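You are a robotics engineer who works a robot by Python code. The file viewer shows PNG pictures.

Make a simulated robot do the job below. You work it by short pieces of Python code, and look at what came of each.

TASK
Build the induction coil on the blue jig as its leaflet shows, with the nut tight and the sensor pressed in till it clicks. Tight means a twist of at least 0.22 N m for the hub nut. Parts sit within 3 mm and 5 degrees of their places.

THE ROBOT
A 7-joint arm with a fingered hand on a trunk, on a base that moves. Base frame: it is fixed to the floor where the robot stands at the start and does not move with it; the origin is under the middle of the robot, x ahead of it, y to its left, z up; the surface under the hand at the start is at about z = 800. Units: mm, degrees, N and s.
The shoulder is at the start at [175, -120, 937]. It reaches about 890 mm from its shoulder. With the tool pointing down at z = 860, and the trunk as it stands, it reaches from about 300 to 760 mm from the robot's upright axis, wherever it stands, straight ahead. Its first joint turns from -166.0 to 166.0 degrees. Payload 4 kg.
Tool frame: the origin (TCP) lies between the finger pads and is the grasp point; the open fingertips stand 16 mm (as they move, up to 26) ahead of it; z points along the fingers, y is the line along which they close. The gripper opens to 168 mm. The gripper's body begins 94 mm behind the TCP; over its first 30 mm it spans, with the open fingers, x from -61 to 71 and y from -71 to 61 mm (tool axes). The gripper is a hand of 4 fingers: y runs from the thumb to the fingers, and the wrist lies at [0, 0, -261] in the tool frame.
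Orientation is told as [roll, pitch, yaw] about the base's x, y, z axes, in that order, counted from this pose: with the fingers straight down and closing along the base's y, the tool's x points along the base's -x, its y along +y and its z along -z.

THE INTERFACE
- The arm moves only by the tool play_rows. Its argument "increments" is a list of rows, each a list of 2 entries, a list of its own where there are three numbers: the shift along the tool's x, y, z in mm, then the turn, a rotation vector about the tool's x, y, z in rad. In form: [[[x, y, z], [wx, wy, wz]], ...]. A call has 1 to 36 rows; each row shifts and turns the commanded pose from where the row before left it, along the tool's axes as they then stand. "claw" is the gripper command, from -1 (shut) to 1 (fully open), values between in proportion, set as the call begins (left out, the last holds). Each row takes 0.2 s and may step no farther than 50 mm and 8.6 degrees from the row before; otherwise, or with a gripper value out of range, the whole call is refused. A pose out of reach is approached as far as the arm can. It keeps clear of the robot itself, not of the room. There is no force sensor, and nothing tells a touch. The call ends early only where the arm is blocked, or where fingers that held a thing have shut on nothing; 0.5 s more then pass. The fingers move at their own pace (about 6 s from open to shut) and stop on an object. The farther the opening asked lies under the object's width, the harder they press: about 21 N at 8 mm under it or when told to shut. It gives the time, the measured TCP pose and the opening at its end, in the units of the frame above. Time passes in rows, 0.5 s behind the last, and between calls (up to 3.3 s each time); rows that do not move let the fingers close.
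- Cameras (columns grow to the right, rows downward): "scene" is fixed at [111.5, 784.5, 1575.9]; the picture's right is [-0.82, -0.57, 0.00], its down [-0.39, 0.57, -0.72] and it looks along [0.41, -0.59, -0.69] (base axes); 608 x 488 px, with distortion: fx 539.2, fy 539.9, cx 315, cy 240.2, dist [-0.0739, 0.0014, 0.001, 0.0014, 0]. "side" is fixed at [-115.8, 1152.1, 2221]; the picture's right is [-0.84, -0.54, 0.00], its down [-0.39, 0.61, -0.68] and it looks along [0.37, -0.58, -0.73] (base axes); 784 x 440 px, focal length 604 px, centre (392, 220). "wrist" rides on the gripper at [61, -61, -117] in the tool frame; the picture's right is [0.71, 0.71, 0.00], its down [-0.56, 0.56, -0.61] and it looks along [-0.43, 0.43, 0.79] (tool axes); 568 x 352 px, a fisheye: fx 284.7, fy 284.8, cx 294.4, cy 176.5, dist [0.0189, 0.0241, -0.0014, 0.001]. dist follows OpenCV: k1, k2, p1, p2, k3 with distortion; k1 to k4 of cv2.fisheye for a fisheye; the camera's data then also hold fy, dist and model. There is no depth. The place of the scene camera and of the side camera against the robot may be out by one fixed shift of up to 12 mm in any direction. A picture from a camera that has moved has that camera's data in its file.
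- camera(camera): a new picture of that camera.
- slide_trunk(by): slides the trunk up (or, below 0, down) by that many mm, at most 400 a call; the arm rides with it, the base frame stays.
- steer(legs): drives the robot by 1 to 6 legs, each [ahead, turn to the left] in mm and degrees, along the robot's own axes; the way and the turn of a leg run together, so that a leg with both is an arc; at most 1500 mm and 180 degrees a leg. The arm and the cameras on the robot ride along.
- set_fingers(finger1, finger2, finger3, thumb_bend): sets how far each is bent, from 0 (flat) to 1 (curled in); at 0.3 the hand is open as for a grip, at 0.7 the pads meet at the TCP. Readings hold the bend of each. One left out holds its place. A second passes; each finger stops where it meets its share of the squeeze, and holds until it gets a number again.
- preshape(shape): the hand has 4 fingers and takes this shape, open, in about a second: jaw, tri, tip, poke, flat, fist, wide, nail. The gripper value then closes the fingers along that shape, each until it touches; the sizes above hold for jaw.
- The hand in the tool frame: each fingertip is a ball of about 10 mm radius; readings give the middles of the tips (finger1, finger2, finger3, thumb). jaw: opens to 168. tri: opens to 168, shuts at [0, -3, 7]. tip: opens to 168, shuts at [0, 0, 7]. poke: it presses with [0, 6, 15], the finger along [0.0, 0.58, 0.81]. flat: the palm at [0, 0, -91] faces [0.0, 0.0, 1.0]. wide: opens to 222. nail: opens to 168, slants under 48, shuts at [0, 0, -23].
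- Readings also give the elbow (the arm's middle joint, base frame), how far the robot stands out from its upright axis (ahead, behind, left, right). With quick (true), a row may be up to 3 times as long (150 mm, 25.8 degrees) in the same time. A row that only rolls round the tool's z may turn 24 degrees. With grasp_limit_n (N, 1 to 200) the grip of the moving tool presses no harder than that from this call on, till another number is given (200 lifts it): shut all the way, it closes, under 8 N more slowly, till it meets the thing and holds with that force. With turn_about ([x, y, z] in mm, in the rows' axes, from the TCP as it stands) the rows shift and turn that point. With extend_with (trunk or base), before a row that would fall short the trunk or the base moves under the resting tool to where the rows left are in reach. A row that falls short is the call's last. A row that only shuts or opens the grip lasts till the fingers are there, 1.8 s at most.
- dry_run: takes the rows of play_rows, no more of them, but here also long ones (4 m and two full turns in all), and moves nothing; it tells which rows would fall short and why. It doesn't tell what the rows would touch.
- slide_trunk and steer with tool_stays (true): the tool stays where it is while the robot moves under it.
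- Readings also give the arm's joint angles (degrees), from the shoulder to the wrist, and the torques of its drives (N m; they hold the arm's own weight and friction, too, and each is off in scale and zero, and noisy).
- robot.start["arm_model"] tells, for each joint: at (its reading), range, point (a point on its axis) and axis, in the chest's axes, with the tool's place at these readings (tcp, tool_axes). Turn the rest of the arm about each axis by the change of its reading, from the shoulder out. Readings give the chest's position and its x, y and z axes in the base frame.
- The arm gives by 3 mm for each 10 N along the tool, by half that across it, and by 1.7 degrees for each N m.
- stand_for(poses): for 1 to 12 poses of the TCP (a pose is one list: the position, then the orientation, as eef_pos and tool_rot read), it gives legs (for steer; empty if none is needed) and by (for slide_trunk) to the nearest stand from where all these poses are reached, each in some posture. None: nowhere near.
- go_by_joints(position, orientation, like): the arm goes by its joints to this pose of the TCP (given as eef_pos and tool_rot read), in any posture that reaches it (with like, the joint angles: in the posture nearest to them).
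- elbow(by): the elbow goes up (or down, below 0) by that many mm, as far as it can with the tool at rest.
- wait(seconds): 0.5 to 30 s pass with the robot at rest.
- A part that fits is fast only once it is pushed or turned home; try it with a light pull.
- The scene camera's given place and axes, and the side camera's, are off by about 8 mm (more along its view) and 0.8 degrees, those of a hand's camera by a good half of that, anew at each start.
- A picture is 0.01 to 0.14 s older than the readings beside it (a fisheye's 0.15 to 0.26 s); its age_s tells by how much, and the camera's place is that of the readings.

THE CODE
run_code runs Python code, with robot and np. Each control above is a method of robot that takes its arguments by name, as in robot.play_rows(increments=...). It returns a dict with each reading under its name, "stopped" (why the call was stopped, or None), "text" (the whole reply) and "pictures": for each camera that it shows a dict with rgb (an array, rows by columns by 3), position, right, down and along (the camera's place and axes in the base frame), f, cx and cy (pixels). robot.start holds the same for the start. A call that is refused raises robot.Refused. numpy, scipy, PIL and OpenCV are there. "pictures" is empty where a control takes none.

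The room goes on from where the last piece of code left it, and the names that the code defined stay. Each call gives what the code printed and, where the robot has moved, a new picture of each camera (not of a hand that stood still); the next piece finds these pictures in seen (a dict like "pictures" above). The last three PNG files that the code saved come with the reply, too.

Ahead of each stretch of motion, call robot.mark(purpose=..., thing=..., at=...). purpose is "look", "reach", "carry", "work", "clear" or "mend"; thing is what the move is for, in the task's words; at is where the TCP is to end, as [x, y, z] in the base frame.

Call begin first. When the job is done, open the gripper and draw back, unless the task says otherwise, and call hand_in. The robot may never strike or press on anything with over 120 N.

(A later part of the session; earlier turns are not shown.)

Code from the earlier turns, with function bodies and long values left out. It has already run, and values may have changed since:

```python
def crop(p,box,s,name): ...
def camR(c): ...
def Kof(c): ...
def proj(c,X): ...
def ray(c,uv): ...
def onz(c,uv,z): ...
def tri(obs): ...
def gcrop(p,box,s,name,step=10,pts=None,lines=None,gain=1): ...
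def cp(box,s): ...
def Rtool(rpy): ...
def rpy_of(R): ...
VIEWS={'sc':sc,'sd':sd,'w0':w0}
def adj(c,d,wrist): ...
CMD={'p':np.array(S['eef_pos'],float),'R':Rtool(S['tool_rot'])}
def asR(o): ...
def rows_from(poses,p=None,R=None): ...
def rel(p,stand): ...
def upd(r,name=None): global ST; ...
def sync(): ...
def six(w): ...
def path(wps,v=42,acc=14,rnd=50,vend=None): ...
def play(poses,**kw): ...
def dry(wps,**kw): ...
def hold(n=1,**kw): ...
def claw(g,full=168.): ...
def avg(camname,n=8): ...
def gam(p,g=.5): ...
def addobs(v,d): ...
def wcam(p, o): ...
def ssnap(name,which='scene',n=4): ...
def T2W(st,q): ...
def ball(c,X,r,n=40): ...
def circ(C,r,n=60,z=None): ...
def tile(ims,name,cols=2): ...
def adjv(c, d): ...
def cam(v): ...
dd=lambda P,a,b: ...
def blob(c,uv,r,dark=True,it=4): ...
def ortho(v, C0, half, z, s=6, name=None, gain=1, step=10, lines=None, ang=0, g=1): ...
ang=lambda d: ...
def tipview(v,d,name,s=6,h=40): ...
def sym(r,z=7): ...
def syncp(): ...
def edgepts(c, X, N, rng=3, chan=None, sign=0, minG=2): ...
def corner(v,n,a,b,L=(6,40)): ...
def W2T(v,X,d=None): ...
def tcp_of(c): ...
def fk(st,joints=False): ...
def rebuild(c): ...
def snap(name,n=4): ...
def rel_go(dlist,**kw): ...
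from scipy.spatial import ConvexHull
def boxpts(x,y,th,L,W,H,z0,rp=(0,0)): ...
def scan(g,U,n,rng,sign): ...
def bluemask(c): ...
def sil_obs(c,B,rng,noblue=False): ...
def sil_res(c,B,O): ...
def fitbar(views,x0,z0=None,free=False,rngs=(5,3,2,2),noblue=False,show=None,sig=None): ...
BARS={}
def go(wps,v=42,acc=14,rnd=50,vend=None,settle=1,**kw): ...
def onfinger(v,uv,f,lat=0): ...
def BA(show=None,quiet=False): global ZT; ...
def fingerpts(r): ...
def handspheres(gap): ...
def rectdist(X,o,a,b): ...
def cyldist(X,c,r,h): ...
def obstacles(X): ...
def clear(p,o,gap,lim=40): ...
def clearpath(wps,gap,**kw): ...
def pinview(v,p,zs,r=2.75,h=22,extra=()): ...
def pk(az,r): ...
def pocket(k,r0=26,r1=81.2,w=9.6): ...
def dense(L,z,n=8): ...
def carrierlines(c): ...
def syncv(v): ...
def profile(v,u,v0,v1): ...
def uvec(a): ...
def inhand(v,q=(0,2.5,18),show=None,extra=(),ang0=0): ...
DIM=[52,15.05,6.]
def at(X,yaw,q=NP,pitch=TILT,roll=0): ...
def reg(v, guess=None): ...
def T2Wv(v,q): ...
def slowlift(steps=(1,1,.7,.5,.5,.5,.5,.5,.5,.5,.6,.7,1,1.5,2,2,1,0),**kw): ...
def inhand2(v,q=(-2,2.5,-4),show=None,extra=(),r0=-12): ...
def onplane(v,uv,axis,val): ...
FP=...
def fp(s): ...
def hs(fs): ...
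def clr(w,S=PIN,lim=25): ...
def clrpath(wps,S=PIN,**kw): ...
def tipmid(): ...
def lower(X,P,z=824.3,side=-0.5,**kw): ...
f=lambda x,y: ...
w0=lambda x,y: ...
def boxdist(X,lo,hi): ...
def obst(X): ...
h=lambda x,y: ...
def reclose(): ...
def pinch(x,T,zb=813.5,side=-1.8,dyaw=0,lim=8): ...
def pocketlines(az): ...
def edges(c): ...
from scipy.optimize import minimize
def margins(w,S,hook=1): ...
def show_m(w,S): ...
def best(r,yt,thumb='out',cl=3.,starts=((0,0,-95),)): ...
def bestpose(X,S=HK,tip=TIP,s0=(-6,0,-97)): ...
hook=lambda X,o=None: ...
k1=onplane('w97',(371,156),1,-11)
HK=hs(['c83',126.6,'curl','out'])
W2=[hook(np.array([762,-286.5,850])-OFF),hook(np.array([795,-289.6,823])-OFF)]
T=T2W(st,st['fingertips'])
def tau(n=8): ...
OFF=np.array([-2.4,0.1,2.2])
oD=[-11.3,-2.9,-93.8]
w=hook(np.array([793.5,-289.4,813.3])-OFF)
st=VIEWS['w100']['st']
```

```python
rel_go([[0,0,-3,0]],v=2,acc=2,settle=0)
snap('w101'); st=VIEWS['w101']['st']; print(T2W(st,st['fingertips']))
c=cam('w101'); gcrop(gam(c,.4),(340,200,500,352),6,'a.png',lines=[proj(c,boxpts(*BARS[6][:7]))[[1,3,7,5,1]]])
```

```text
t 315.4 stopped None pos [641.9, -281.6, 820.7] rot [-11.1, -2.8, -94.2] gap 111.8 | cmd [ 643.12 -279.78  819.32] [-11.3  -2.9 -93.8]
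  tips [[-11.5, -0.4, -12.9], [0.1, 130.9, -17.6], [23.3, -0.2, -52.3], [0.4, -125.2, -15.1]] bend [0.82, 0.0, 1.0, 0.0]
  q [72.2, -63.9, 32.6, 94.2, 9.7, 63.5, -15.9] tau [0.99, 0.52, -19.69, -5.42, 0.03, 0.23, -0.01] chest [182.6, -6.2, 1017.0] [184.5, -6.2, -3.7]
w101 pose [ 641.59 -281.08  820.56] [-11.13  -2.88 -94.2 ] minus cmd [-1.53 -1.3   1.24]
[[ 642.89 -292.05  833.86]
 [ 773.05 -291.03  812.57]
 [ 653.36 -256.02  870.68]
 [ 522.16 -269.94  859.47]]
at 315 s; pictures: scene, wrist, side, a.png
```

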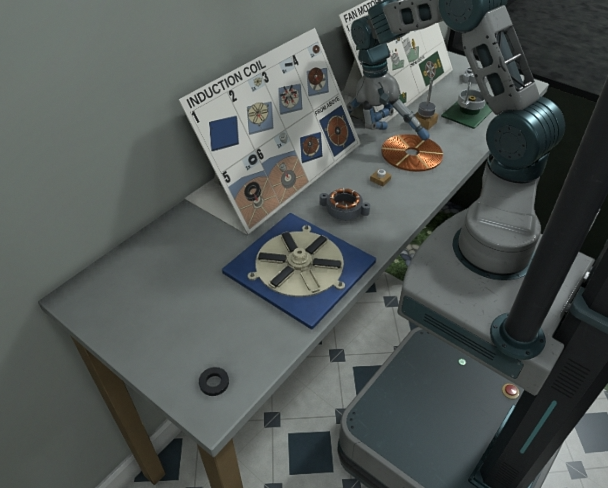

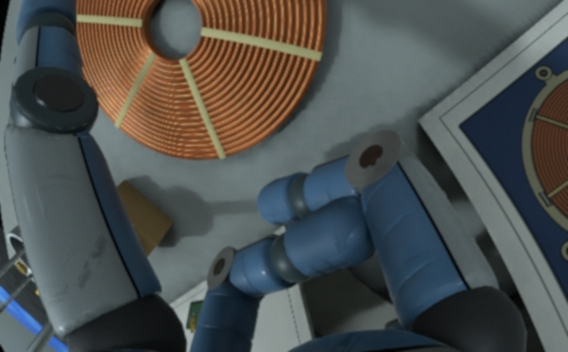

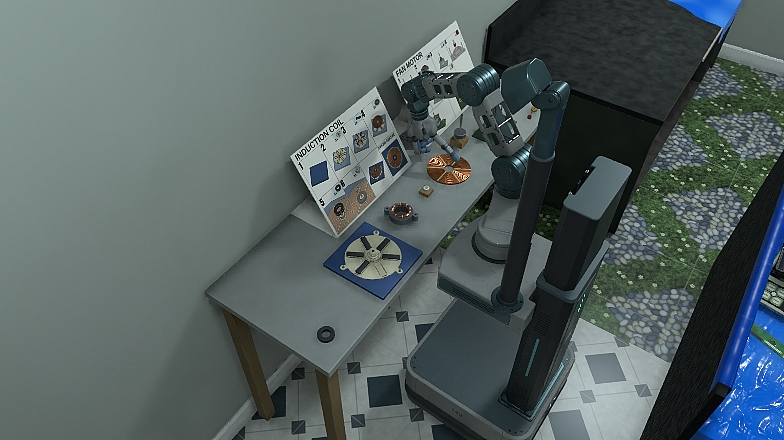

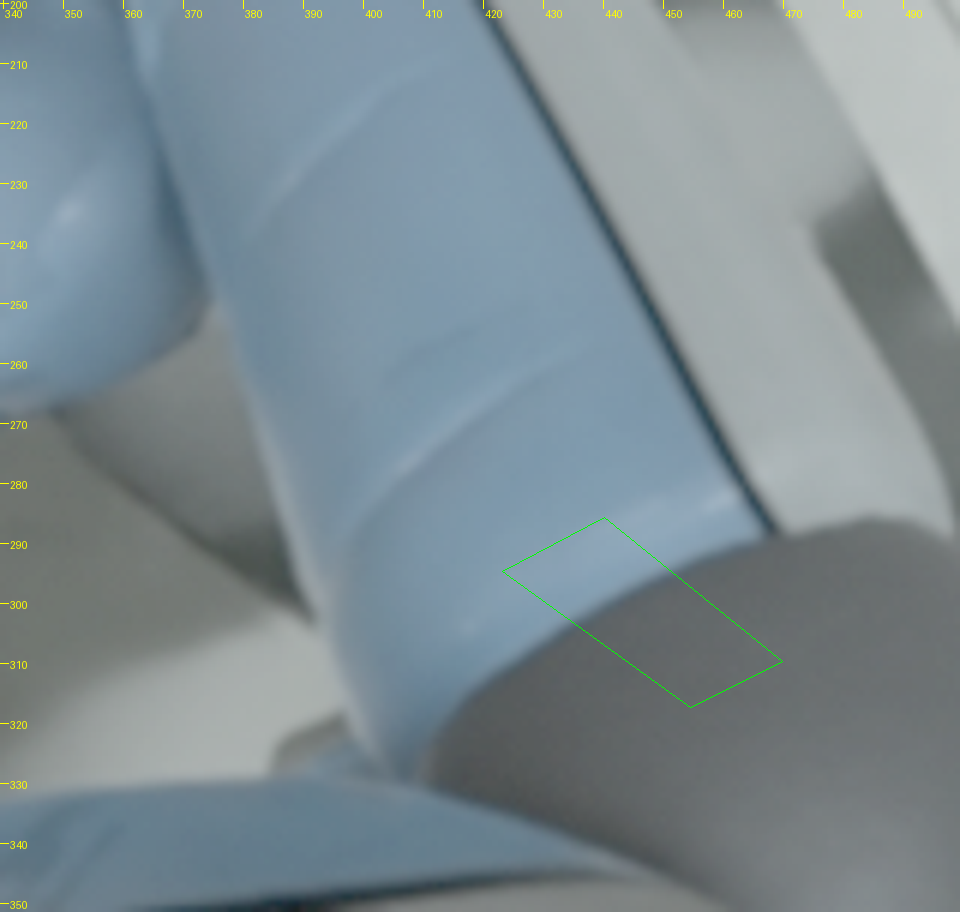

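```python
FP['hook']=((88,-62),(114.5,-35),(130.9,-17.6)); TIP=np.array([0,130.9,-17.6])
HK=hs(['c83','hook','curl','out']); HO=hs(['out','hook','curl','out'])
def reach(S,yt,cl=3.,starts=((-8,0,-95),(-12,5,-85),(-5,8,-105),(-15,12,-90))):
    res=[]
    for s0 in starts:
        f=lambda v:at([v[0],yt,812],v[3],TIP,v[2],v[1])
        s=minimize(lambda v:-v[0],[770,*s0],constraints=[{'type':'ineq','fun':lambda v:np.concatenate(list(margins(f(v),S).values()))-cl}],bounds=[(700,830),(-25,10),(-15,15),(-130,-60)],method='SLSQP',options={'maxiter':100})
        m=show_m(f(s.x),S)
        if min(v[0] for v in m.values())>cl-.3: res.append((s.x,m))
    return sorted(res,key=lambda t:-t[0][0])[0]
for nm,S in (('curled',HK),('out',HO)):
    for yt in (-309,-295,-280,-270,-255,-245):
        v,m=reach(S,yt); print(nm,yt,v.round(1),m['board'],m['fan'],m['floor'])
def sim(b0,pts,mu=1.0,R=8.3,rho=27,ds=.25):
    c=np.array(b0[:2],float); th=np.radians(b0[2]); pts=np.array(pts,float)
    for a,e in zip(pts[:-1],pts[1:]):
        n_=max(1,int(np.linalg.norm(e-a)/ds)); v=(e-a)/n_
        for k in range(n_):
            f=a+v*(k+1); Rm=np.array([[np.cos(th),-np.sin(th)],[np.sin(th),np.cos(th)]]); l=Rm.T@(f-c); q=np.clip(l,[-26,-7.5],[26,7.5]); d=np.linalg.norm(l-q)
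            if d>=R: continue
            if d<R-2: return np.r_[c,np.degrees(th),1]
            n=Rm@(q-l)/d; t=np.array([-n[1],n[0]]); r=Rm@q; rp=np.array([-r[1],r[0]]); M=np.eye(2)+np.outer(rp,rp)/rho**2
            want=n*(R-d)+t*(v@t); F=np.linalg.solve(M,want)
            if abs(F@t)>mu*(F@n): F=n+np.sign(F@t)*mu*t; F*=(R-d)/max(n@M@F,.2)
            c=c+F; th+=rp@F/rho**2
    return np.r_[c,np.degrees(th),0]
b0=[809.3,-289.3,1.6]
for nm,pts in (('A',[(806,-309),(806,-305),(783,-272)]),('A2',[(806,-309),(806,-305),(775,-268)]),('B',[(815,-270),(815,-273),(797,-300)]),('Aout',[(797,-309),(797,-305),(777,-275)])):
    for mu in (.6,.85,1.15): print(nm,mu,sim(b0,pts,mu).round(1))
```

```text
curled -309 [806.8 -13.6  -8.4 -98.6] (3.0, 0, -79) (3.0, 2, -42) (29.1, 0, -12)
curled -295 [808.2 -17.2  -6.  -94.2] (3.0, 0, -60) (3.0, 2, -42) (36.7, 0, -12)
curled -280 [808.  -18.7  -4.5 -88.5] (3.0, 0, -41) (3.0, 2, -42) (39.7, 0, -12)
curled -270 [808.5 -19.2  -1.2 -86.2] (3.0, 0, -41) (3.0, 2, -42) (40.3, 0, -12)
curled -255 [808.9 -14.1   1.7 -81.9] (3.0, 0, -41) (3.0, 2, -61) (28.5, 0, -12)
curled -245 [808.2 -11.4   3.3 -79.1] (3.0, 0, -41) (3.0, 2, -79) (22.1, 0, -12)
out -309 [795.8  -7.4  -5.5 -85.9] (3.0, 0, -14) (3.0, 4, -112) (3.0, 0, -14)
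out -295 [801.4 -19.3 -10.1 -85.4] (3.0, 0, -14) (3.0, 2, -42) (19.0, 0, -14)
out -280 [805.6 -21.5  -1.9 -89.2] (3.0, 0, -14) (3.0, 2, -42) (42.5, 0, -14)
out -270 [811.2 -19.2  -0.6 -86.9] (3.0, 4, -112) (3.0, 2, -42) (40.4, 0, -14)
out -255 [815.4 -13.4   6.3 -87.3] (3.0, 0, -14) (3.0, 4, -110) (42.6, 0, -14)
out -245 [817.3  -7.6  10.3 -86.3] (3.0, 0, -14) (3.0, 4, -110) (26.0, 3, -14)
A 0.6 [ 796.8 -260.   -18.8    0. ]
A 0.85 [ 791.4 -258.1  -18.1    0. ]
A 1.15 [ 789.  -257.3  -18.6    0. ]
A2 0.6 [ 797.9 -260.8  -23.8    0. ]
A2 0.85 [ 790.7 -257.4  -22.7    0. ]
A2 1.15 [ 785.2 -255.1  -22.5    0. ]
B 0.6 [ 794.1 -315.9    1.8    0. ]
B 0.85 [ 791.4 -315.9    0.7    0. ]
B 1.15 [ 791.4 -315.9    0.7    0. ]
Aout 0.6 [ 802.3 -269.5  -25.3    0. ]
Aout 0.85 [ 798.3 -267.8  -25.9    0. ]
Aout 1.15 [ 795.1 -266.4  -26.7    0. ]
at 315 s; pictures: none, as the robot has not moved
```

```python
OFF=np.array([-1.8,-0.8,1.2]); oA=[-12,-6,-86]
robot.mark(purpose='mend',thing='ferrite bar between the leaflets',at=[640.,-300.,848.])
w=hook(np.array([770,-296,838])-OFF,oA); print(np.round(w,1),show_m(w,HO),show_m(w,hs([60,'hook','curl','out'])),show_m(w,hs([94,'hook','curl','out'])))
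go([[*(CMD['p']+[-2,0,12]),*oD],w],v=14,acc=6,rnd=8,settle=0)
upd(robot.set_fingers(finger1=0.0)); upd(robot.wait(seconds=4.0))
snap('w102'); st=VIEWS['w102']['st']; print(T2W(st,st['fingertips']))
c=cam('w102'); gcrop(gam(c,.45),(340,200,500,352),6,'a.png',lines=[proj(c,boxpts(*BARS[6][:7]))[[1,3,7,5,1]]])
```

```text
[ 640.3 -303.3  846.7  -12.    -6.   -86. ] {'board': (39.9, 0, -14), 'fan': (20.6, 1, -74), 'rotor': (81.7, 2, -42), 'floor': (37.2, 0, -14)} {'board': (36.6, 0, 6), 'fan': (20.6, 1, -74), 'rotor': (81.7, 2, -42), 'floor': (22.3, 0, 6)} {'board': (31.7, 0, 6), 'fan': (20.6, 1, -74), 'rotor': (81.7, 2, -42), 'floor': (20.1, 0, 6)}
t 317.3 stopped None pos [639.2, -303.8, 847.7] rot [-11.9, -6.1, -86.5] gap 111.8 | cmd [ 640.35 -303.34  846.75] [-12.  -6. -86.]
  tips [[-11.5, -0.4, -12.9], [0.1, 130.9, -17.6], [23.3, -0.2, -52.3], [0.4, -125.2, -15.1]] bend [0.82, 0.0, 1.0, 0.0]
  q [70.7, -63.9, 29.7, 93.7, 21.2, 65.2, -32.1] tau [1.15, 0.02, -20.16, -5.54, 0.3, 0.2, 0.0] chest [182.7, -6.3, 1017.0] [184.5, -6.2, -3.7]
t 318.6 stopped None pos [638.8, -303.5, 847.9] rot [-11.9, -6.2, -86.5] gap 115.6 | cmd [ 640.35 -303.34  846.75] [-12.  -6. -86.]
  tips [[24.0, 0.3, 7.2], [0.1, 130.9, -17.6], [23.3, -0.2, -52.3], [0.4, -125.2, -15.1]] bend [0.63, 0.0, 1.0, 0.0]
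  q [70.7, -64.0, 29.6, 93.8, 21.3, 65.2, -32.1] tau [1.19, 0.16, -19.51, -5.65, 0.23, 0.17, -0.01] chest [182.6, -6.2, 1017.0] [184.5, -6.2, -3.7]
t 322.6 stopped None pos [638.8, -303.5, 847.9] rot [-11.9, -6.2, -86.5] gap 162.2 | cmd [ 640.35 -303.34  846.75] [-12.  -6. -86.]
  tips [[123.5, 0.3, -13.0], [0.1, 130.9, -17.6], [23.3, -0.2, -52.3], [0.4, -125.2, -15.1]] bend [0.05, 0.0, 1.0, 0.0]
  q [70.7, -64.0, 29.6, 93.8, 21.3, 65.2, -32.1] tau [1.07, 0.34, -19.55, -5.98, 0.25, 0.22, 0.0] chest [182.6, -6.2, 1017.0] [184.5, -6.2, -3.7]
w102 pose [ 638.57 -302.99  848.98] [-11.82  -6.22 -86.51] minus cmd [-1.78  0.35  2.23]
[[ 633.96 -178.9   848.19]
 [ 770.12 -295.9   839.44]
 [ 647.32 -273.69  897.38]
 [ 519.05 -305.51  889.12]]
at 323 s; pictures: scene, wrist, side, a.png
```

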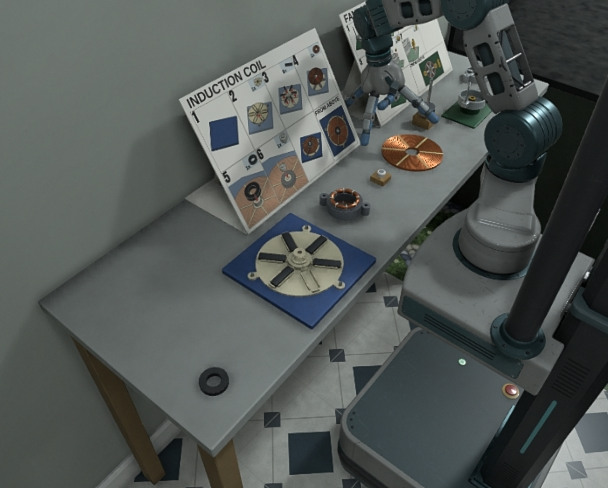

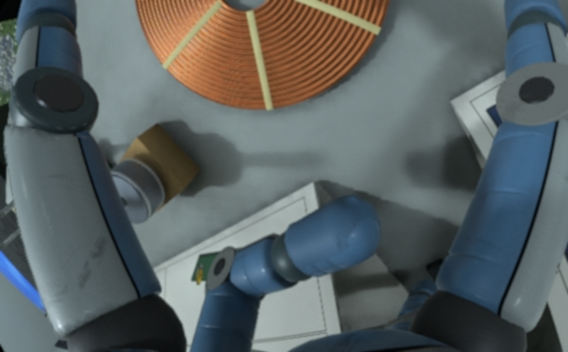

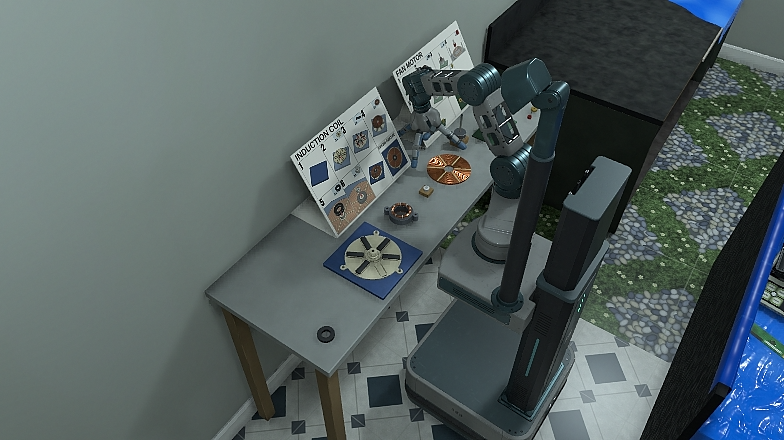

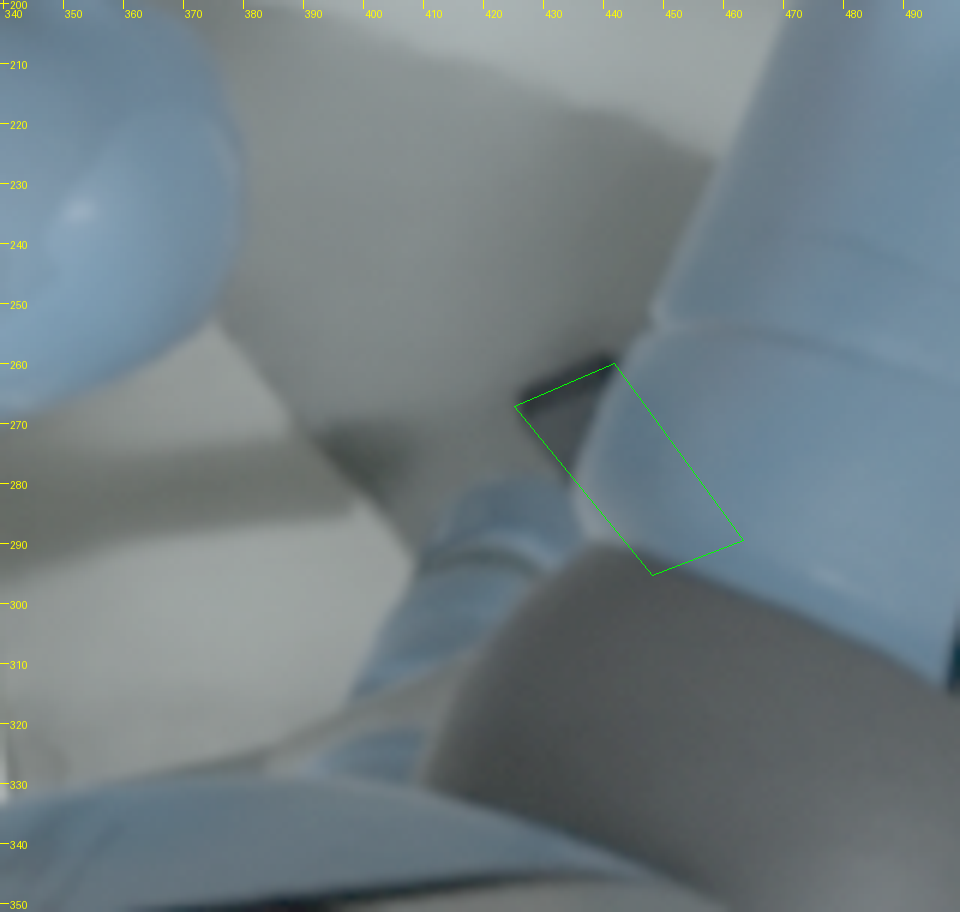

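```python
c=cam('w102'); print(onz(c,(426.3,268.3),806.5),onz(c,(425.5,265.5),800.5),onz(c,(441.3,258),800.5))
FP['o1']=((85,-59),(109,-30.5),(124,-13)); HO=hs(['o1','hook','curl','out'])
def bestpose(X,S=HO,s0=(-12,-6,-86),pr=True):
    f=lambda v:at(X,v[3],TIP,v[2],v[1]); out=[]
    for s_ in (s0,(-18,-8,-86),(-18,2,-88)):
        s=minimize(lambda v:-v[0],[0,*s_],constraints=[{'type':'ineq','fun':lambda v:np.concatenate([m-(4 if k=='floor' else 0) for k,m in margins(f(v),S).items()])-v[0]}],bounds=[(-50,50),(-22,10),(-12,12),(-150,-40)],method='SLSQP')
        out.append((min(v[0] for v in show_m(f(s.x),S).values()),s.x))
    v=max(out,key=lambda t:t[0])[1]
    if pr: print(X,v.round(1),show_m(f(v),S))
    return f(v)
for xt in (791,793,795): wq=bestpose([xt,-308.5,812])
for e in ((777,-275),(772,-270),(776,-268),(780,-268)):
    print(e,[sim([810,-289.3,1.6],[(794,-308.5),(794,-305),e],mu).round(1)[:3] for mu in (.5,.75,1.1)])
```

```text
[[ 785.49 -297.64  806.5 ]] [[ 788.81 -299.12  800.5 ]] [[ 787.61 -283.73  800.5 ]]
[791, -308.5, 812] [  5.6  -9.8  -4.4 -88.4] {'board': (5.6, 0, -13), 'fan': (5.6, 4, -112), 'rotor': (70.2, 2, -42), 'floor': (9.6, 0, -13)}
[793, -308.5, 812] [  4.3  -9.1  -4.3 -87.8] {'board': (4.3, 0, -13), 'fan': (4.3, 4, -112), 'rotor': (69.9, 2, -42), 'floor': (8.3, 0, -13)}
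[795, -308.5, 812] [  3.   -8.3  -4.1 -87.3] {'board': (3.0, 0, -13), 'fan': (3.0, 4, -112), 'rotor': (67.5, 3, -14), 'floor': (7.0, 0, -13)}
(777, -275) [array([ 805.6, -271.6,  -26.6]), array([ 801.9, -270.1,  -27.4]), array([ 798.4, -268.6,  -28.4])]
(772, -270) [array([ 805.9, -271.7,  -28. ]), array([ 801.7, -269.2,  -30.5]), array([ 797.3, -267. ,  -31.6])]
(776, -268) [array([ 805.5, -267.8,  -31.9]), array([ 801.7, -265.7,  -32.7]), array([ 798. , -263.7,  -33.7])]
(780, -268) [array([ 805.8, -265.6,  -32.4]), array([ 802.5, -263.8,  -33.1]), array([ 799.7, -262.2,  -34. ])]
at 323 s; pictures: none, as the robot has not moved
```

```python
oA=[-9.3,-4.1,-87.4]; OFFT=np.array([-1.7,-1.2,2.0])
hk_=lambda X,o:hook(np.array(X,float)-OFFT,o)
W=[hk_([778,-307,824],oA),hk_([792.5,-309,813.2],oA)]
robot.mark(purpose='reach',thing='ferrite bar between the leaflets',at=[float(v) for v in W[-1][:3]])
print(clrpath(W,HO,rnd=8))
go(W,v=7,acc=3,vend=1.6,rnd=8,settle=1)
snap('w103'); ssnap('sc103'); st=VIEWS['w103']['st']; print(T2W(st,st['fingertips'])); print(show_m([*st['eef_pos'],*st['tool_rot']],HO))
c=cam('w103'); a=gcrop(gam(c,.45),(340,200,500,352),5,None,lines=[proj(c,boxpts(*BARS[6][:7]))[[1,3,7,5,1]]])
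tile([a,gcrop(gam(cam('sc103'),.6),(300,20,450,170),5,None)],'a.png')
```

```text
{'fanboard': (2.5, 4, -112, [662.0, -314.0, 815.0]), 'board': (4.1, 0, -13, [662.0, -314.0, 815.0])}
t 324.6 stopped None pos [658.9, -315.2, 817.1] rot [-9.4, -4.0, -87.8] gap 162.2 | cmd [ 662.3  -313.52  814.98] [ -9.3  -4.1 -87.4]
  tips [[123.5, 0.3, -13.0], [0.1, 130.9, -17.6], [23.3, -0.2, -52.3], [0.4, -125.2, -15.1]] bend [0.05, 0.0, 1.0, 0.0]
  q [70.5, -59.9, 35.3, 90.3, 13.7, 61.7, -27.9] tau [1.09, 0.49, -20.61, -5.77, 0.15, 0.29, -0.04] chest [182.6, -6.2, 1017.0] [184.5, -6.2, -3.7]
w103 pose [ 659.95 -314.4   817.08] [ -9.36  -3.98 -87.85] minus cmd [-2.35 -0.88  2.11]
[[ 657.7  -190.31  821.26]
 [ 791.88 -309.61  813.16]
 [ 667.25 -287.28  866.98]
 [ 538.85 -316.1   852.23]]
{'board': (6.4, 0, -13), 'fan': (3.1, 4, -110), 'rotor': (69.1, 2, -42), 'floor': (10.8, 0, -13)}
at 325 s; pictures: scene, wrist, side, a.png
```

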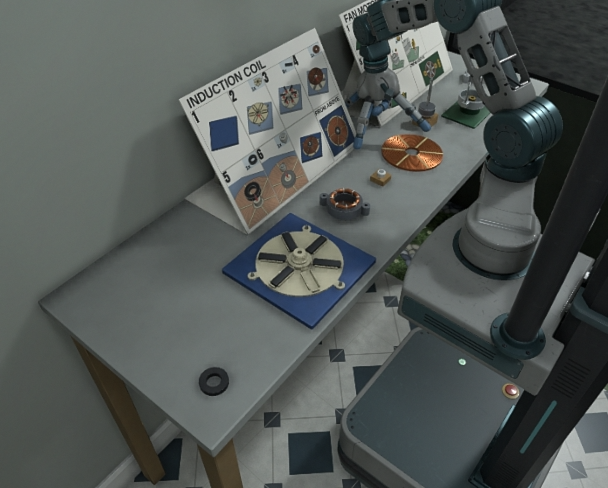

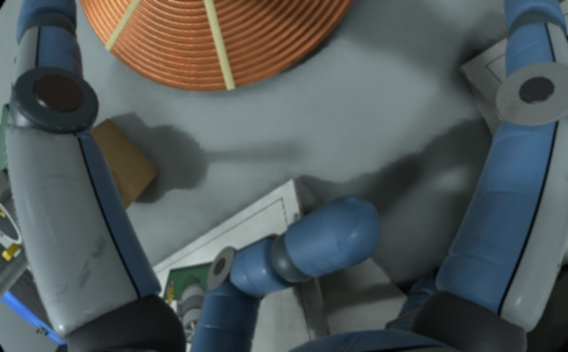

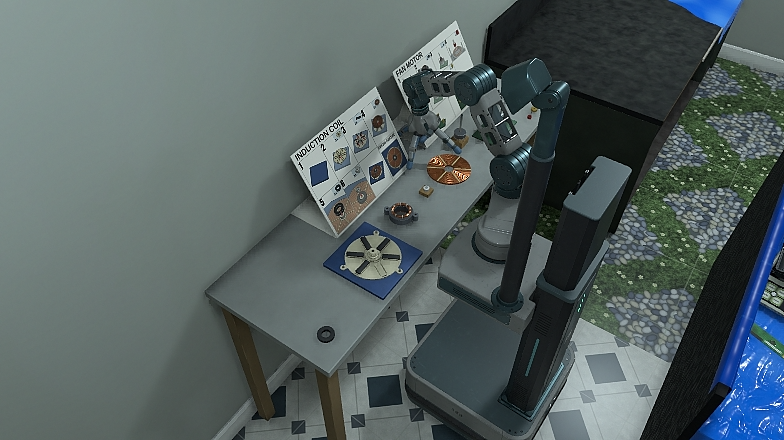

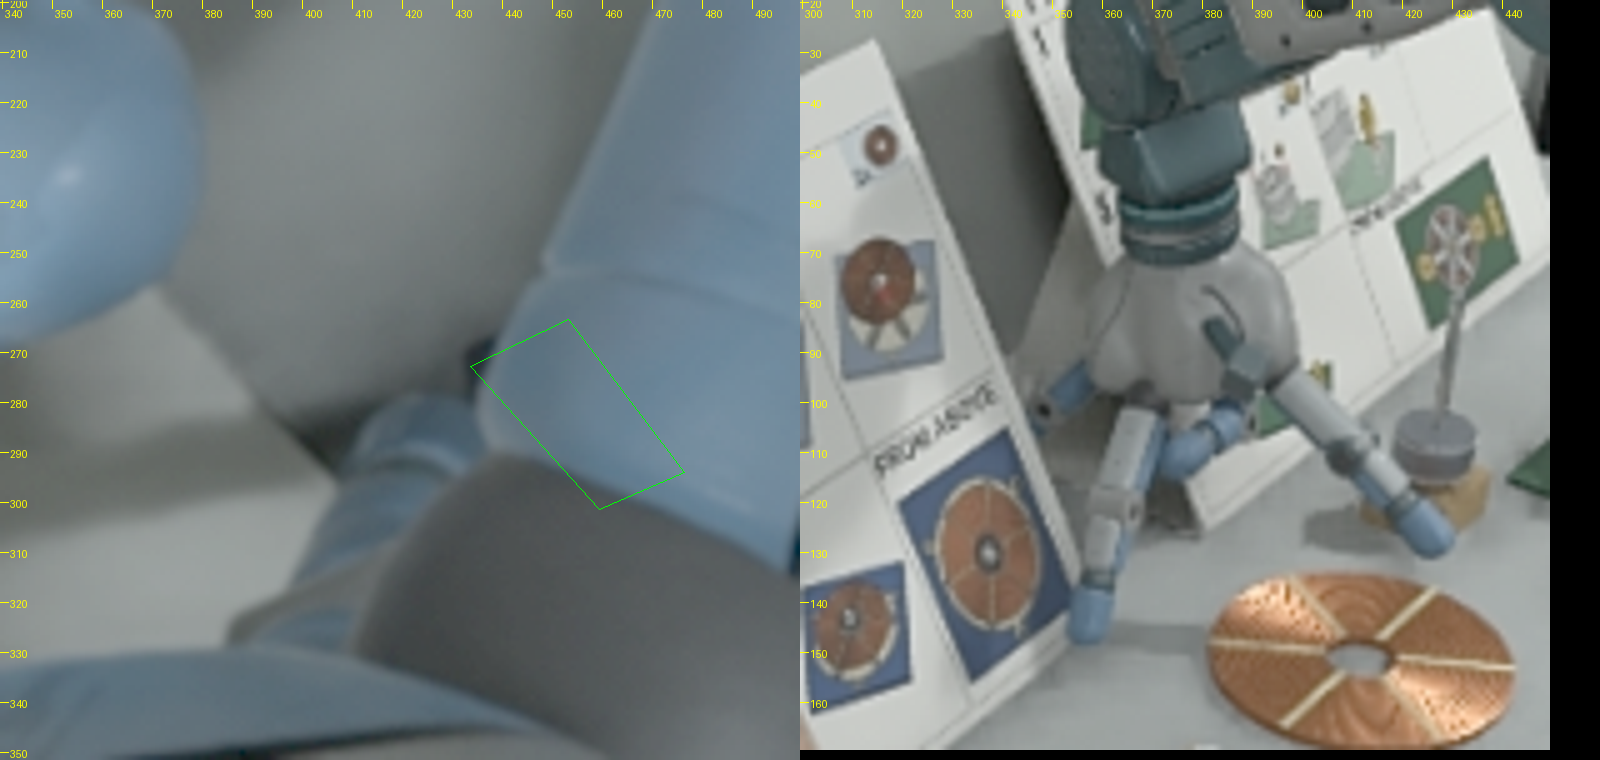

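```python
OFFT=np.array([-2.3,-1.7,2.0])
W=[hk_([793.5,-305,812.2],oA),hk_([776,-270,812.2],oA)]
robot.mark(purpose='work',thing='ferrite bar between the leaflets',at=[float(v) for v in W[-1][:3]])
print(clrpath(W,HO,rnd=2))
go(W,v=6,acc=2,rnd=2,settle=0)
snap('w104'); st=VIEWS['w104']['st']; print(T2W(st,st['fingertips']))
wB=bestpose([812,-251,812.2]); oB=wB[3:]
W=[hk_([776,-273,826],oA),hk_([803,-249,830],oB)]
robot.mark(purpose='reach',thing='ferrite bar between the leaflets',at=[float(v) for v in W[-1][:3]])
print(clrpath(W,HO,rnd=6))
go(W,v=12,acc=5,rnd=6,settle=1)
snap('w105'); st=VIEWS['w105']['st']; print(T2W(st,st['fingertips']))
pb=sim([809.6,-289.3,1.6],[(792,-309.5),(793.5,-305),(776,-270)],.9); print(pb)
tile([gcrop(gam(cam(k),.45),(340,200,500,352),5,None,lines=[proj(cam(k),boxpts(*pb[:3],*DIM,ZT))[[1,3,7,5,1]]]) for k in ('w104','w105')],'a.png')
```

```text
{'board': (4.2, 0, -13, [662.0, -305.0, 814.0]), 'fanboard': (3.0, 4, -112, [662.0, -305.0, 814.0])}
t 327.0 stopped None pos [644.1, -274.6, 815.6] rot [-9.4, -4.0, -87.8] gap 162.2 | cmd [ 646.4  -274.02  813.98] [ -9.3  -4.1 -87.4]
  tips [[123.5, 0.3, -13.0], [0.1, 130.9, -17.6], [23.3, -0.2, -52.3], [0.4, -125.2, -15.1]] bend [0.05, 0.0, 1.0, 0.0]
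  q [74.2, -68.8, 32.4, 95.8, 11.5, 59.7, -20.7] tau [1.49, -0.05, -20.33, -5.45, 0.04, 0.11, 0.02] chest [183.1, -6.6, 1018.3] [184.5, -6.2, -3.7]
w104 pose [ 643.95 -274.42  816.01] [ -9.37  -4.04 -87.78] minus cmd [-2.45 -0.4   2.04]
[[ 641.56 -150.32  820.05]
 [ 775.88 -269.49  812.07]
 [ 651.22 -247.23  865.87]
 [ 522.86 -276.21  851.18]]
[812, -251, 812.2] [  5.9 -12.   10.4 -88.9] {'board': (5.9, 0, -13), 'fan': (5.9, 4, -110), 'rotor': (114.9, 2, -42), 'floor': (43.9, 2, -42)}
{'board': (9.8, 4, -112, [674.0, -252.0, 838.0]), 'fanboard': (14.6, 4, -112, [674.0, -252.0, 838.0])}
t 329.2 stopped None pos [672.1, -252.6, 838.5] rot [-11.9, 10.5, -88.9] gap 162.2 | cmd [ 673.67 -251.75  837.9 ] [-12.03  10.36 -88.85]
  tips [[123.5, 0.3, -13.0], [0.1, 130.9, -17.6], [23.3, -0.2, -52.3], [0.4, -125.2, -15.1]] bend [0.05, 0.0, 1.0, 0.0]
  q [66.7, -50.5, 37.1, 84.0, -18.0, 73.0, -5.6] tau [0.81, 0.56, -21.19, -5.91, -0.32, 0.31, 0.04] chest [183.1, -6.7, 1018.3] [184.5, -6.2, -3.7]
w105 pose [ 672.81 -252.88  838.95] [-11.83  10.41 -88.92] minus cmd [-0.86 -1.13  1.05]
[[ 673.52 -133.66  873.72]
 [ 804.48 -248.56  829.52]
 [ 683.08 -239.02  893.55]
 [ 553.52 -262.05  878.81]]
[ 799.84 -266.18  -31.76    0.  ]
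at 329 s; pictures: scene, wrist, side, a.png
```

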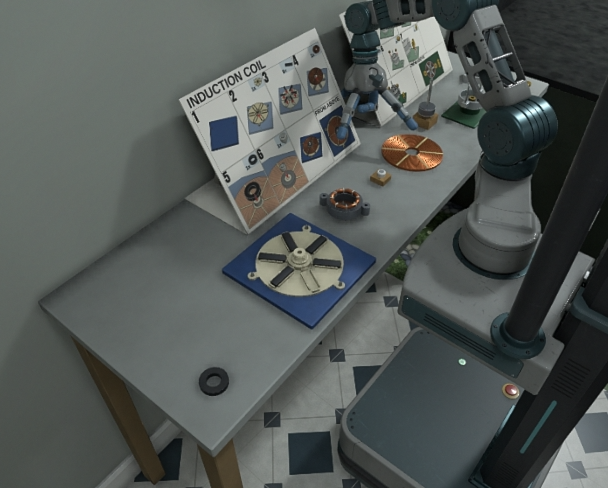

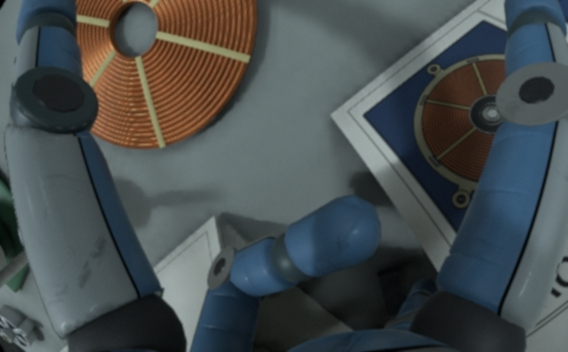

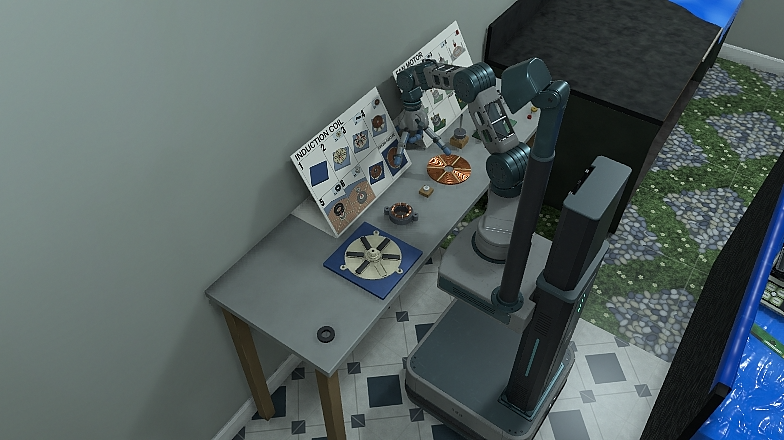

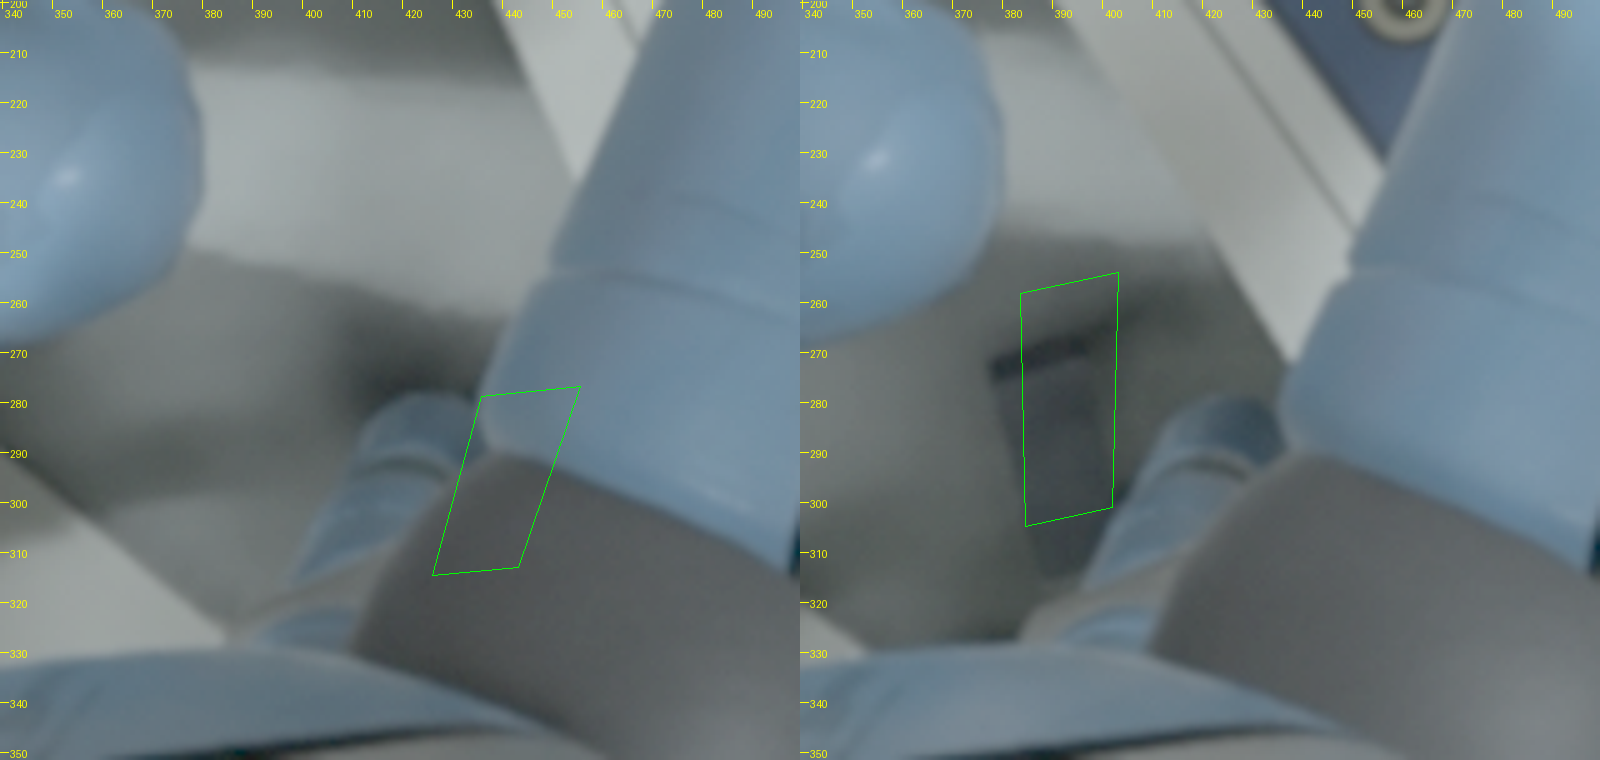

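```python
c=cam('w105'); q=[onz(c,uv,806.6)[0] for uv in ((377.7,276),(396.5,270.5),(388,314.5))]; print(q)
th=np.degrees(np.arctan2(*(q[2]-q[0])[1::-1])); c0=(q[1]+q[2])/2
sh=[]; x=fitbar(['w105'],[*c0[:2],th],show=sh,noblue=False,rngs=(2,2)); tile(sh,'c.png'); BARS[6]=x.copy()
for mu in (.15,.25,.35,.5): print(mu,sim([809.6,-289.3,1.6],[(792,-309.5),(793.5,-305),(776,-270)],mu).round(1))
for yt in (-250,-255,-260,-265,-270,-280,-290):
    v,m=reach(HO,yt,starts=((-12,10,-88),(-18,2,-88))); print(yt,v.round(1),m['board'],m['fan'],m['floor'])
```

```text
[array([ 785.42, -272.  ,  806.6 ]), array([ 791.97, -258.48,  806.6 ]), array([ 831.67, -291.25,  806.6 ])]
['w105'] [ 812.81 -275.24  -23.13   52.04   15.17    6.01  800.77   -0.     -0.  ] n [67] med 0.1993099335055456
0.15 [ 810.8 -272.6  -26.3    0. ]
0.25 [ 809.4 -271.3  -28.4    0. ]
0.35 [ 807.8 -270.2  -29.8    0. ]
0.5 [ 805.3 -268.9  -30.5    0. ]
-250 [816.  -11.2   8.4 -86.9] (3.0, 0, -13) (3.0, 2, -88) (40.1, 0, -13)
-255 [815.  -13.6   6.1 -87. ] (3.0, 0, -13) (3.0, 4, -110) (40.9, 0, -13)
-260 [813.7 -16.1   4.1 -87.3] (3.0, 4, -112) (3.0, 2, -79) (42.1, 0, -13)
-265 [812.4 -18.2   1.8 -87.2] (3.0, 0, -13) (3.0, 4, -110) (41.8, 0, -13)
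-270 [810.9 -19.5  -0.7 -86.8] (3.0, 4, -112) (3.0, 2, -42) (39.3, 0, -13)
-280 [805.5 -21.6  -1.8 -89.2] (3.0, 0, -13) (3.0, 2, -42) (41.4, 0, -13)
-290 [801.8 -20.   -6.9 -87.3] (3.0, 0, -13) (3.0, 2, -42) (26.7, 0, -13)
at 329 s; pictures: c.png
```

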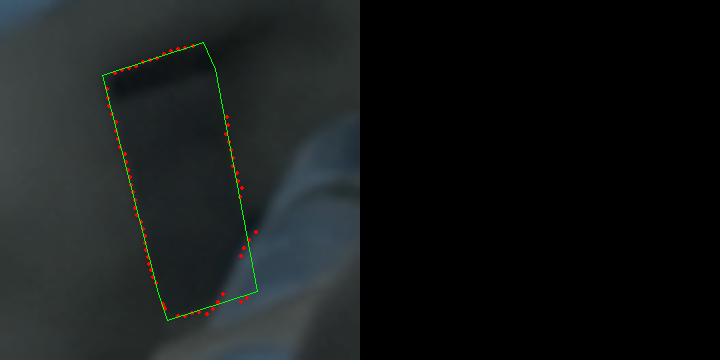

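```python
def overlay(v,st,S,box,s):
    c=cam(v); X=T2W(st,S[:,:3]); U=proj(c,X); d=(X-c['position'])@np.array(c['along']); r=S[:,3]*539.5/d
    a=np.linspace(0,6.29,25); return gcrop(gam(c,.7),box,s,None,step=0,lines=[np.c_[u[0]+q*np.cos(a),u[1]+q*np.sin(a)] for u,q in zip(U,r)])
B=HO[HO[:,4]==4]
ims=[]
for v,wv in (('sc58','w58'),('sc66','w66'),('sc43','w43')):
    st=VIEWS[wv]['st']; u=proj(cam(v),T2W(st,[0,0,-120]))[0].astype(int); ims.append(overlay(v,st,B,(u[0]-40,u[1]-40,u[0]+40,u[1]+40),7))
c=cam('w105'); st=VIEWS['w105']['st']; Xb=T2W(st,TIP)[0]; dv=Xb-c['position']; dv/=np.linalg.norm(dv); e1=np.cross(dv,[0,0,1]); e1/=np.linalg.norm(e1); e2=np.cross(dv,e1)
a=np.linspace(0,6.29,40); ims.append(gcrop(gam(c,.45),(380,250,460,330),7,None,lines=[proj(c,Xb+9.6*(np.outer(np.cos(a),e1)+np.outer(np.sin(a),e2)))]))
tile(ims,'a.png')
rng=np.random.default_rng(0)
def reach2(S,yt,cl=2.,n=25):
    res=[]
    for i in range(n):
        s0=[rng.uniform(-25,5),rng.uniform(-40,40),rng.uniform(-140,-40)]
        f=lambda v:at([v[0],yt,812],v[3],TIP,v[2],v[1])
        def con(v):
            w=f(v); cen=np.array(w[:3])+Rtool(w[3:])@[0,0,-115]
            return np.r_[np.concatenate(list(margins(w,S).values()))-cl,5-((cen[0]-665.2)*.861-(cen[2]-806.2)*.508)]
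        s=minimize(lambda v:-v[0],[740,*s0],constraints=[{'type':'ineq','fun':con}],bounds=[(700,850),(-45,30),(-60,60),(-160,-20)],method='SLSQP',options={'maxiter':60})
        if con(s.x).min()>-.3: res.append((s.x,show_m(f(s.x),S)))
    return sorted(res,key=lambda t:-t[0][0])
for nm,S in (('out',HO),('curl',HK)):
    for yt in (-258,-280):
        for v,m in reach2(S,yt)[:3]: print(nm,yt,v.round(1),m['board'],m['fan'],m['floor'])
```

```text
out -258 [815.7 -15.    4.  -86.5] (2.0, 0, -13) (2.0, 4, -110) (39.5, 0, -13)
out -258 [815.7 -15.    4.  -86.5] (2.0, 0, -13) (2.0, 4, -110) (39.5, 0, -13)
out -258 [815.7 -15.    4.  -86.5] (2.0, 0, -13) (2.0, 4, -110) (39.5, 0, -13)
out -280 [806.8 -21.6  -2.  -89. ] (2.0, 6, -261) (2.0, 2, -42) (41.1, 0, -13)
out -280 [806.8 -21.6  -2.  -89. ] (2.0, 0, -13) (2.0, 2, -42) (41.1, 0, -13)
out -280 [806.8 -21.6  -2.  -89. ] (2.0, 6, -261) (2.0, 2, -42) (41.1, 0, -13)
curl -258 [810.9 -11.9  -1.4 -81.3] (2.0, 4, -112) (2.0, 2, -61) (24.2, 0, -12)
curl -258 [810.9 -11.9  -1.4 -81.3] (2.0, 0, -41) (2.0, 2, -61) (24.2, 0, -12)
curl -258 [810.9 -11.9  -1.4 -81.3] (2.0, 0, -41) (2.0, 2, -61) (24.2, 0, -12)
curl -280 [810.1 -18.1  -5.2 -88.2] (2.0, 0, -41) (2.0, 2, -42) (38.5, 0, -12)
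curl -280 [810.1 -18.1  -5.2 -88.2] (2.0, 6, -261) (2.0, 2, -42) (38.5, 0, -12)
curl -280 [810.1 -18.1  -5.2 -88.2] (2.0, 6, -261) (2.0, 2, -42) (38.5, 0, -12)
at 329 s; pictures: a.png
```

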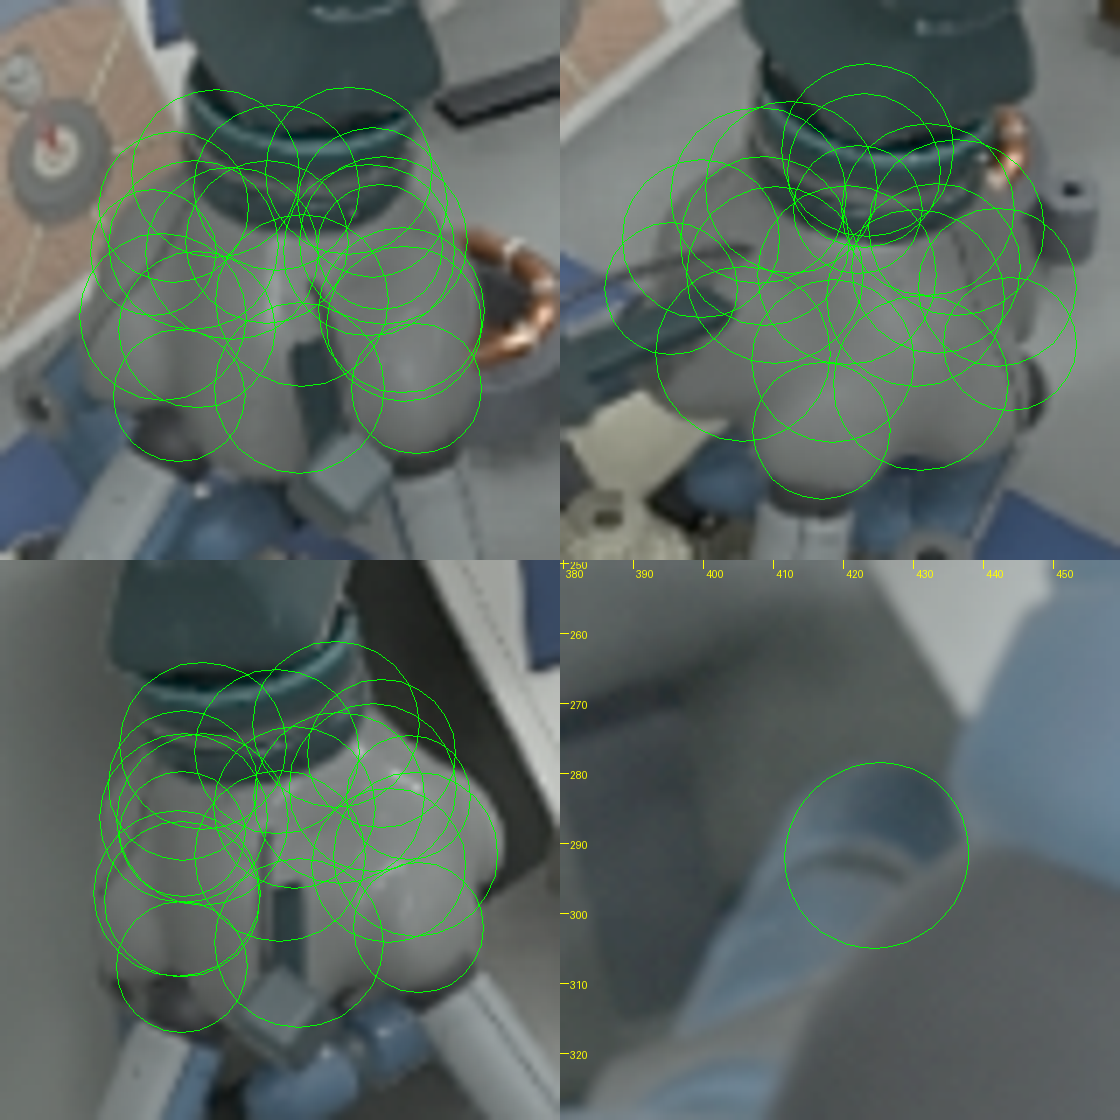

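```python
def hs2(fs):
    Sx=[]
    for f in range(4):
        a=np.radians(90*f); e=np.array([np.cos(a),np.sin(a),0]); n=np.array([-e[1],e[0],0]); k,d,t=fp(fs[f]); b=np.array([46.,-98])
        P3=lambda q:e*q[0]+[0,0,q[1]]
        for p,q,rad,m in ((b,k,11.5,9),(k,d,10.5,5),(d,t,10,4)):
            for s in np.linspace(0,1,m): Sx.append([*P3(p+(q-p)*s),rad,f])
        for l in (-2,2): Sx.append([*(P3(k)+l*n),11.5,f])
        Sx.append([*P3((40,-108)),16,4])
    for a in np.radians(np.arange(0,360,15)):
        for q,rad in (((32,-112),20),((27,-128),22)): Sx.append([q[0]*np.cos(a),q[0]*np.sin(a),q[1],rad,4])
    for z in (-150,-165,-190,-215): Sx.append([0,0,z,34,5])
    Sx.append([0,0,-261,60,6]); Sx.append([62,-62,-122,19,7]); Sx.append([45,-45,-130,10,7])
    return np.array(Sx)
HO=hs2(['o1','hook','curl','out']); B=HO[(HO[:,4]==4)|((HO[:,4]<4)&(HO[:,2]<-97))]
def overlay(v,st,S,box,s):
    c=cam(v); X=T2W(st,S[:,:3]); D=rng.normal(size=(400,3)); D/=np.linalg.norm(D,axis=1)[:,None]
    U=proj(c,(X[:,None]+S[:,3,None,None]*D[None]).reshape(-1,3)); h=ConvexHull(U).vertices
    return gcrop(gam(c,.7),box,s,None,step=0,lines=[U[np.r_[h,h[0]]]])
ims=[]
for n_ in [k[2:] for k in VIEWS if k.startswith('sc') and 'w'+k[2:] in VIEWS and k[2:] in ('2','5','7','43','46','58','66','87','98','103','60','69')]:
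    st=VIEWS['w'+n_]['st']; u=proj(cam('sc'+n_),T2W(st,[0,0,-115]))[0].astype(int); ims.append(overlay('sc'+n_,st,B,(u[0]-38,u[1]-38,u[0]+38,u[1]+38),5)); print(n_,end=' ')
tile(ims,'a.png',4)
for yt in (-258,-270,-280,-295):
    for v,m in reach2(HO,yt,n=6)[:1]: print(yt,v.round(1),m['board'],m['fan'],m['floor'])
```

```text
2 5 7 43 46 58 60 66 69 87 98 103 -258 [816.3 -14.5   3.7 -85.8] (2.0, 0, -13) (2.0, 2, -84) (37.7, 0, -13)
-270 [812.7 -19.7  -0.2 -86.8] (2.0, 0, -13) (2.0, 2, -63) (40.7, 0, -13)
-280 [807.4 -20.6  -2.9 -87.9] (2.0, 0, -13) (2.0, 2, -42) (36.8, 0, -13)
-295 [803.7 -19.2 -10.3 -84.5] (2.0, 0, -13) (2.0, 4, -112) (17.4, 0, -13)
at 329 s; pictures: a.png
```

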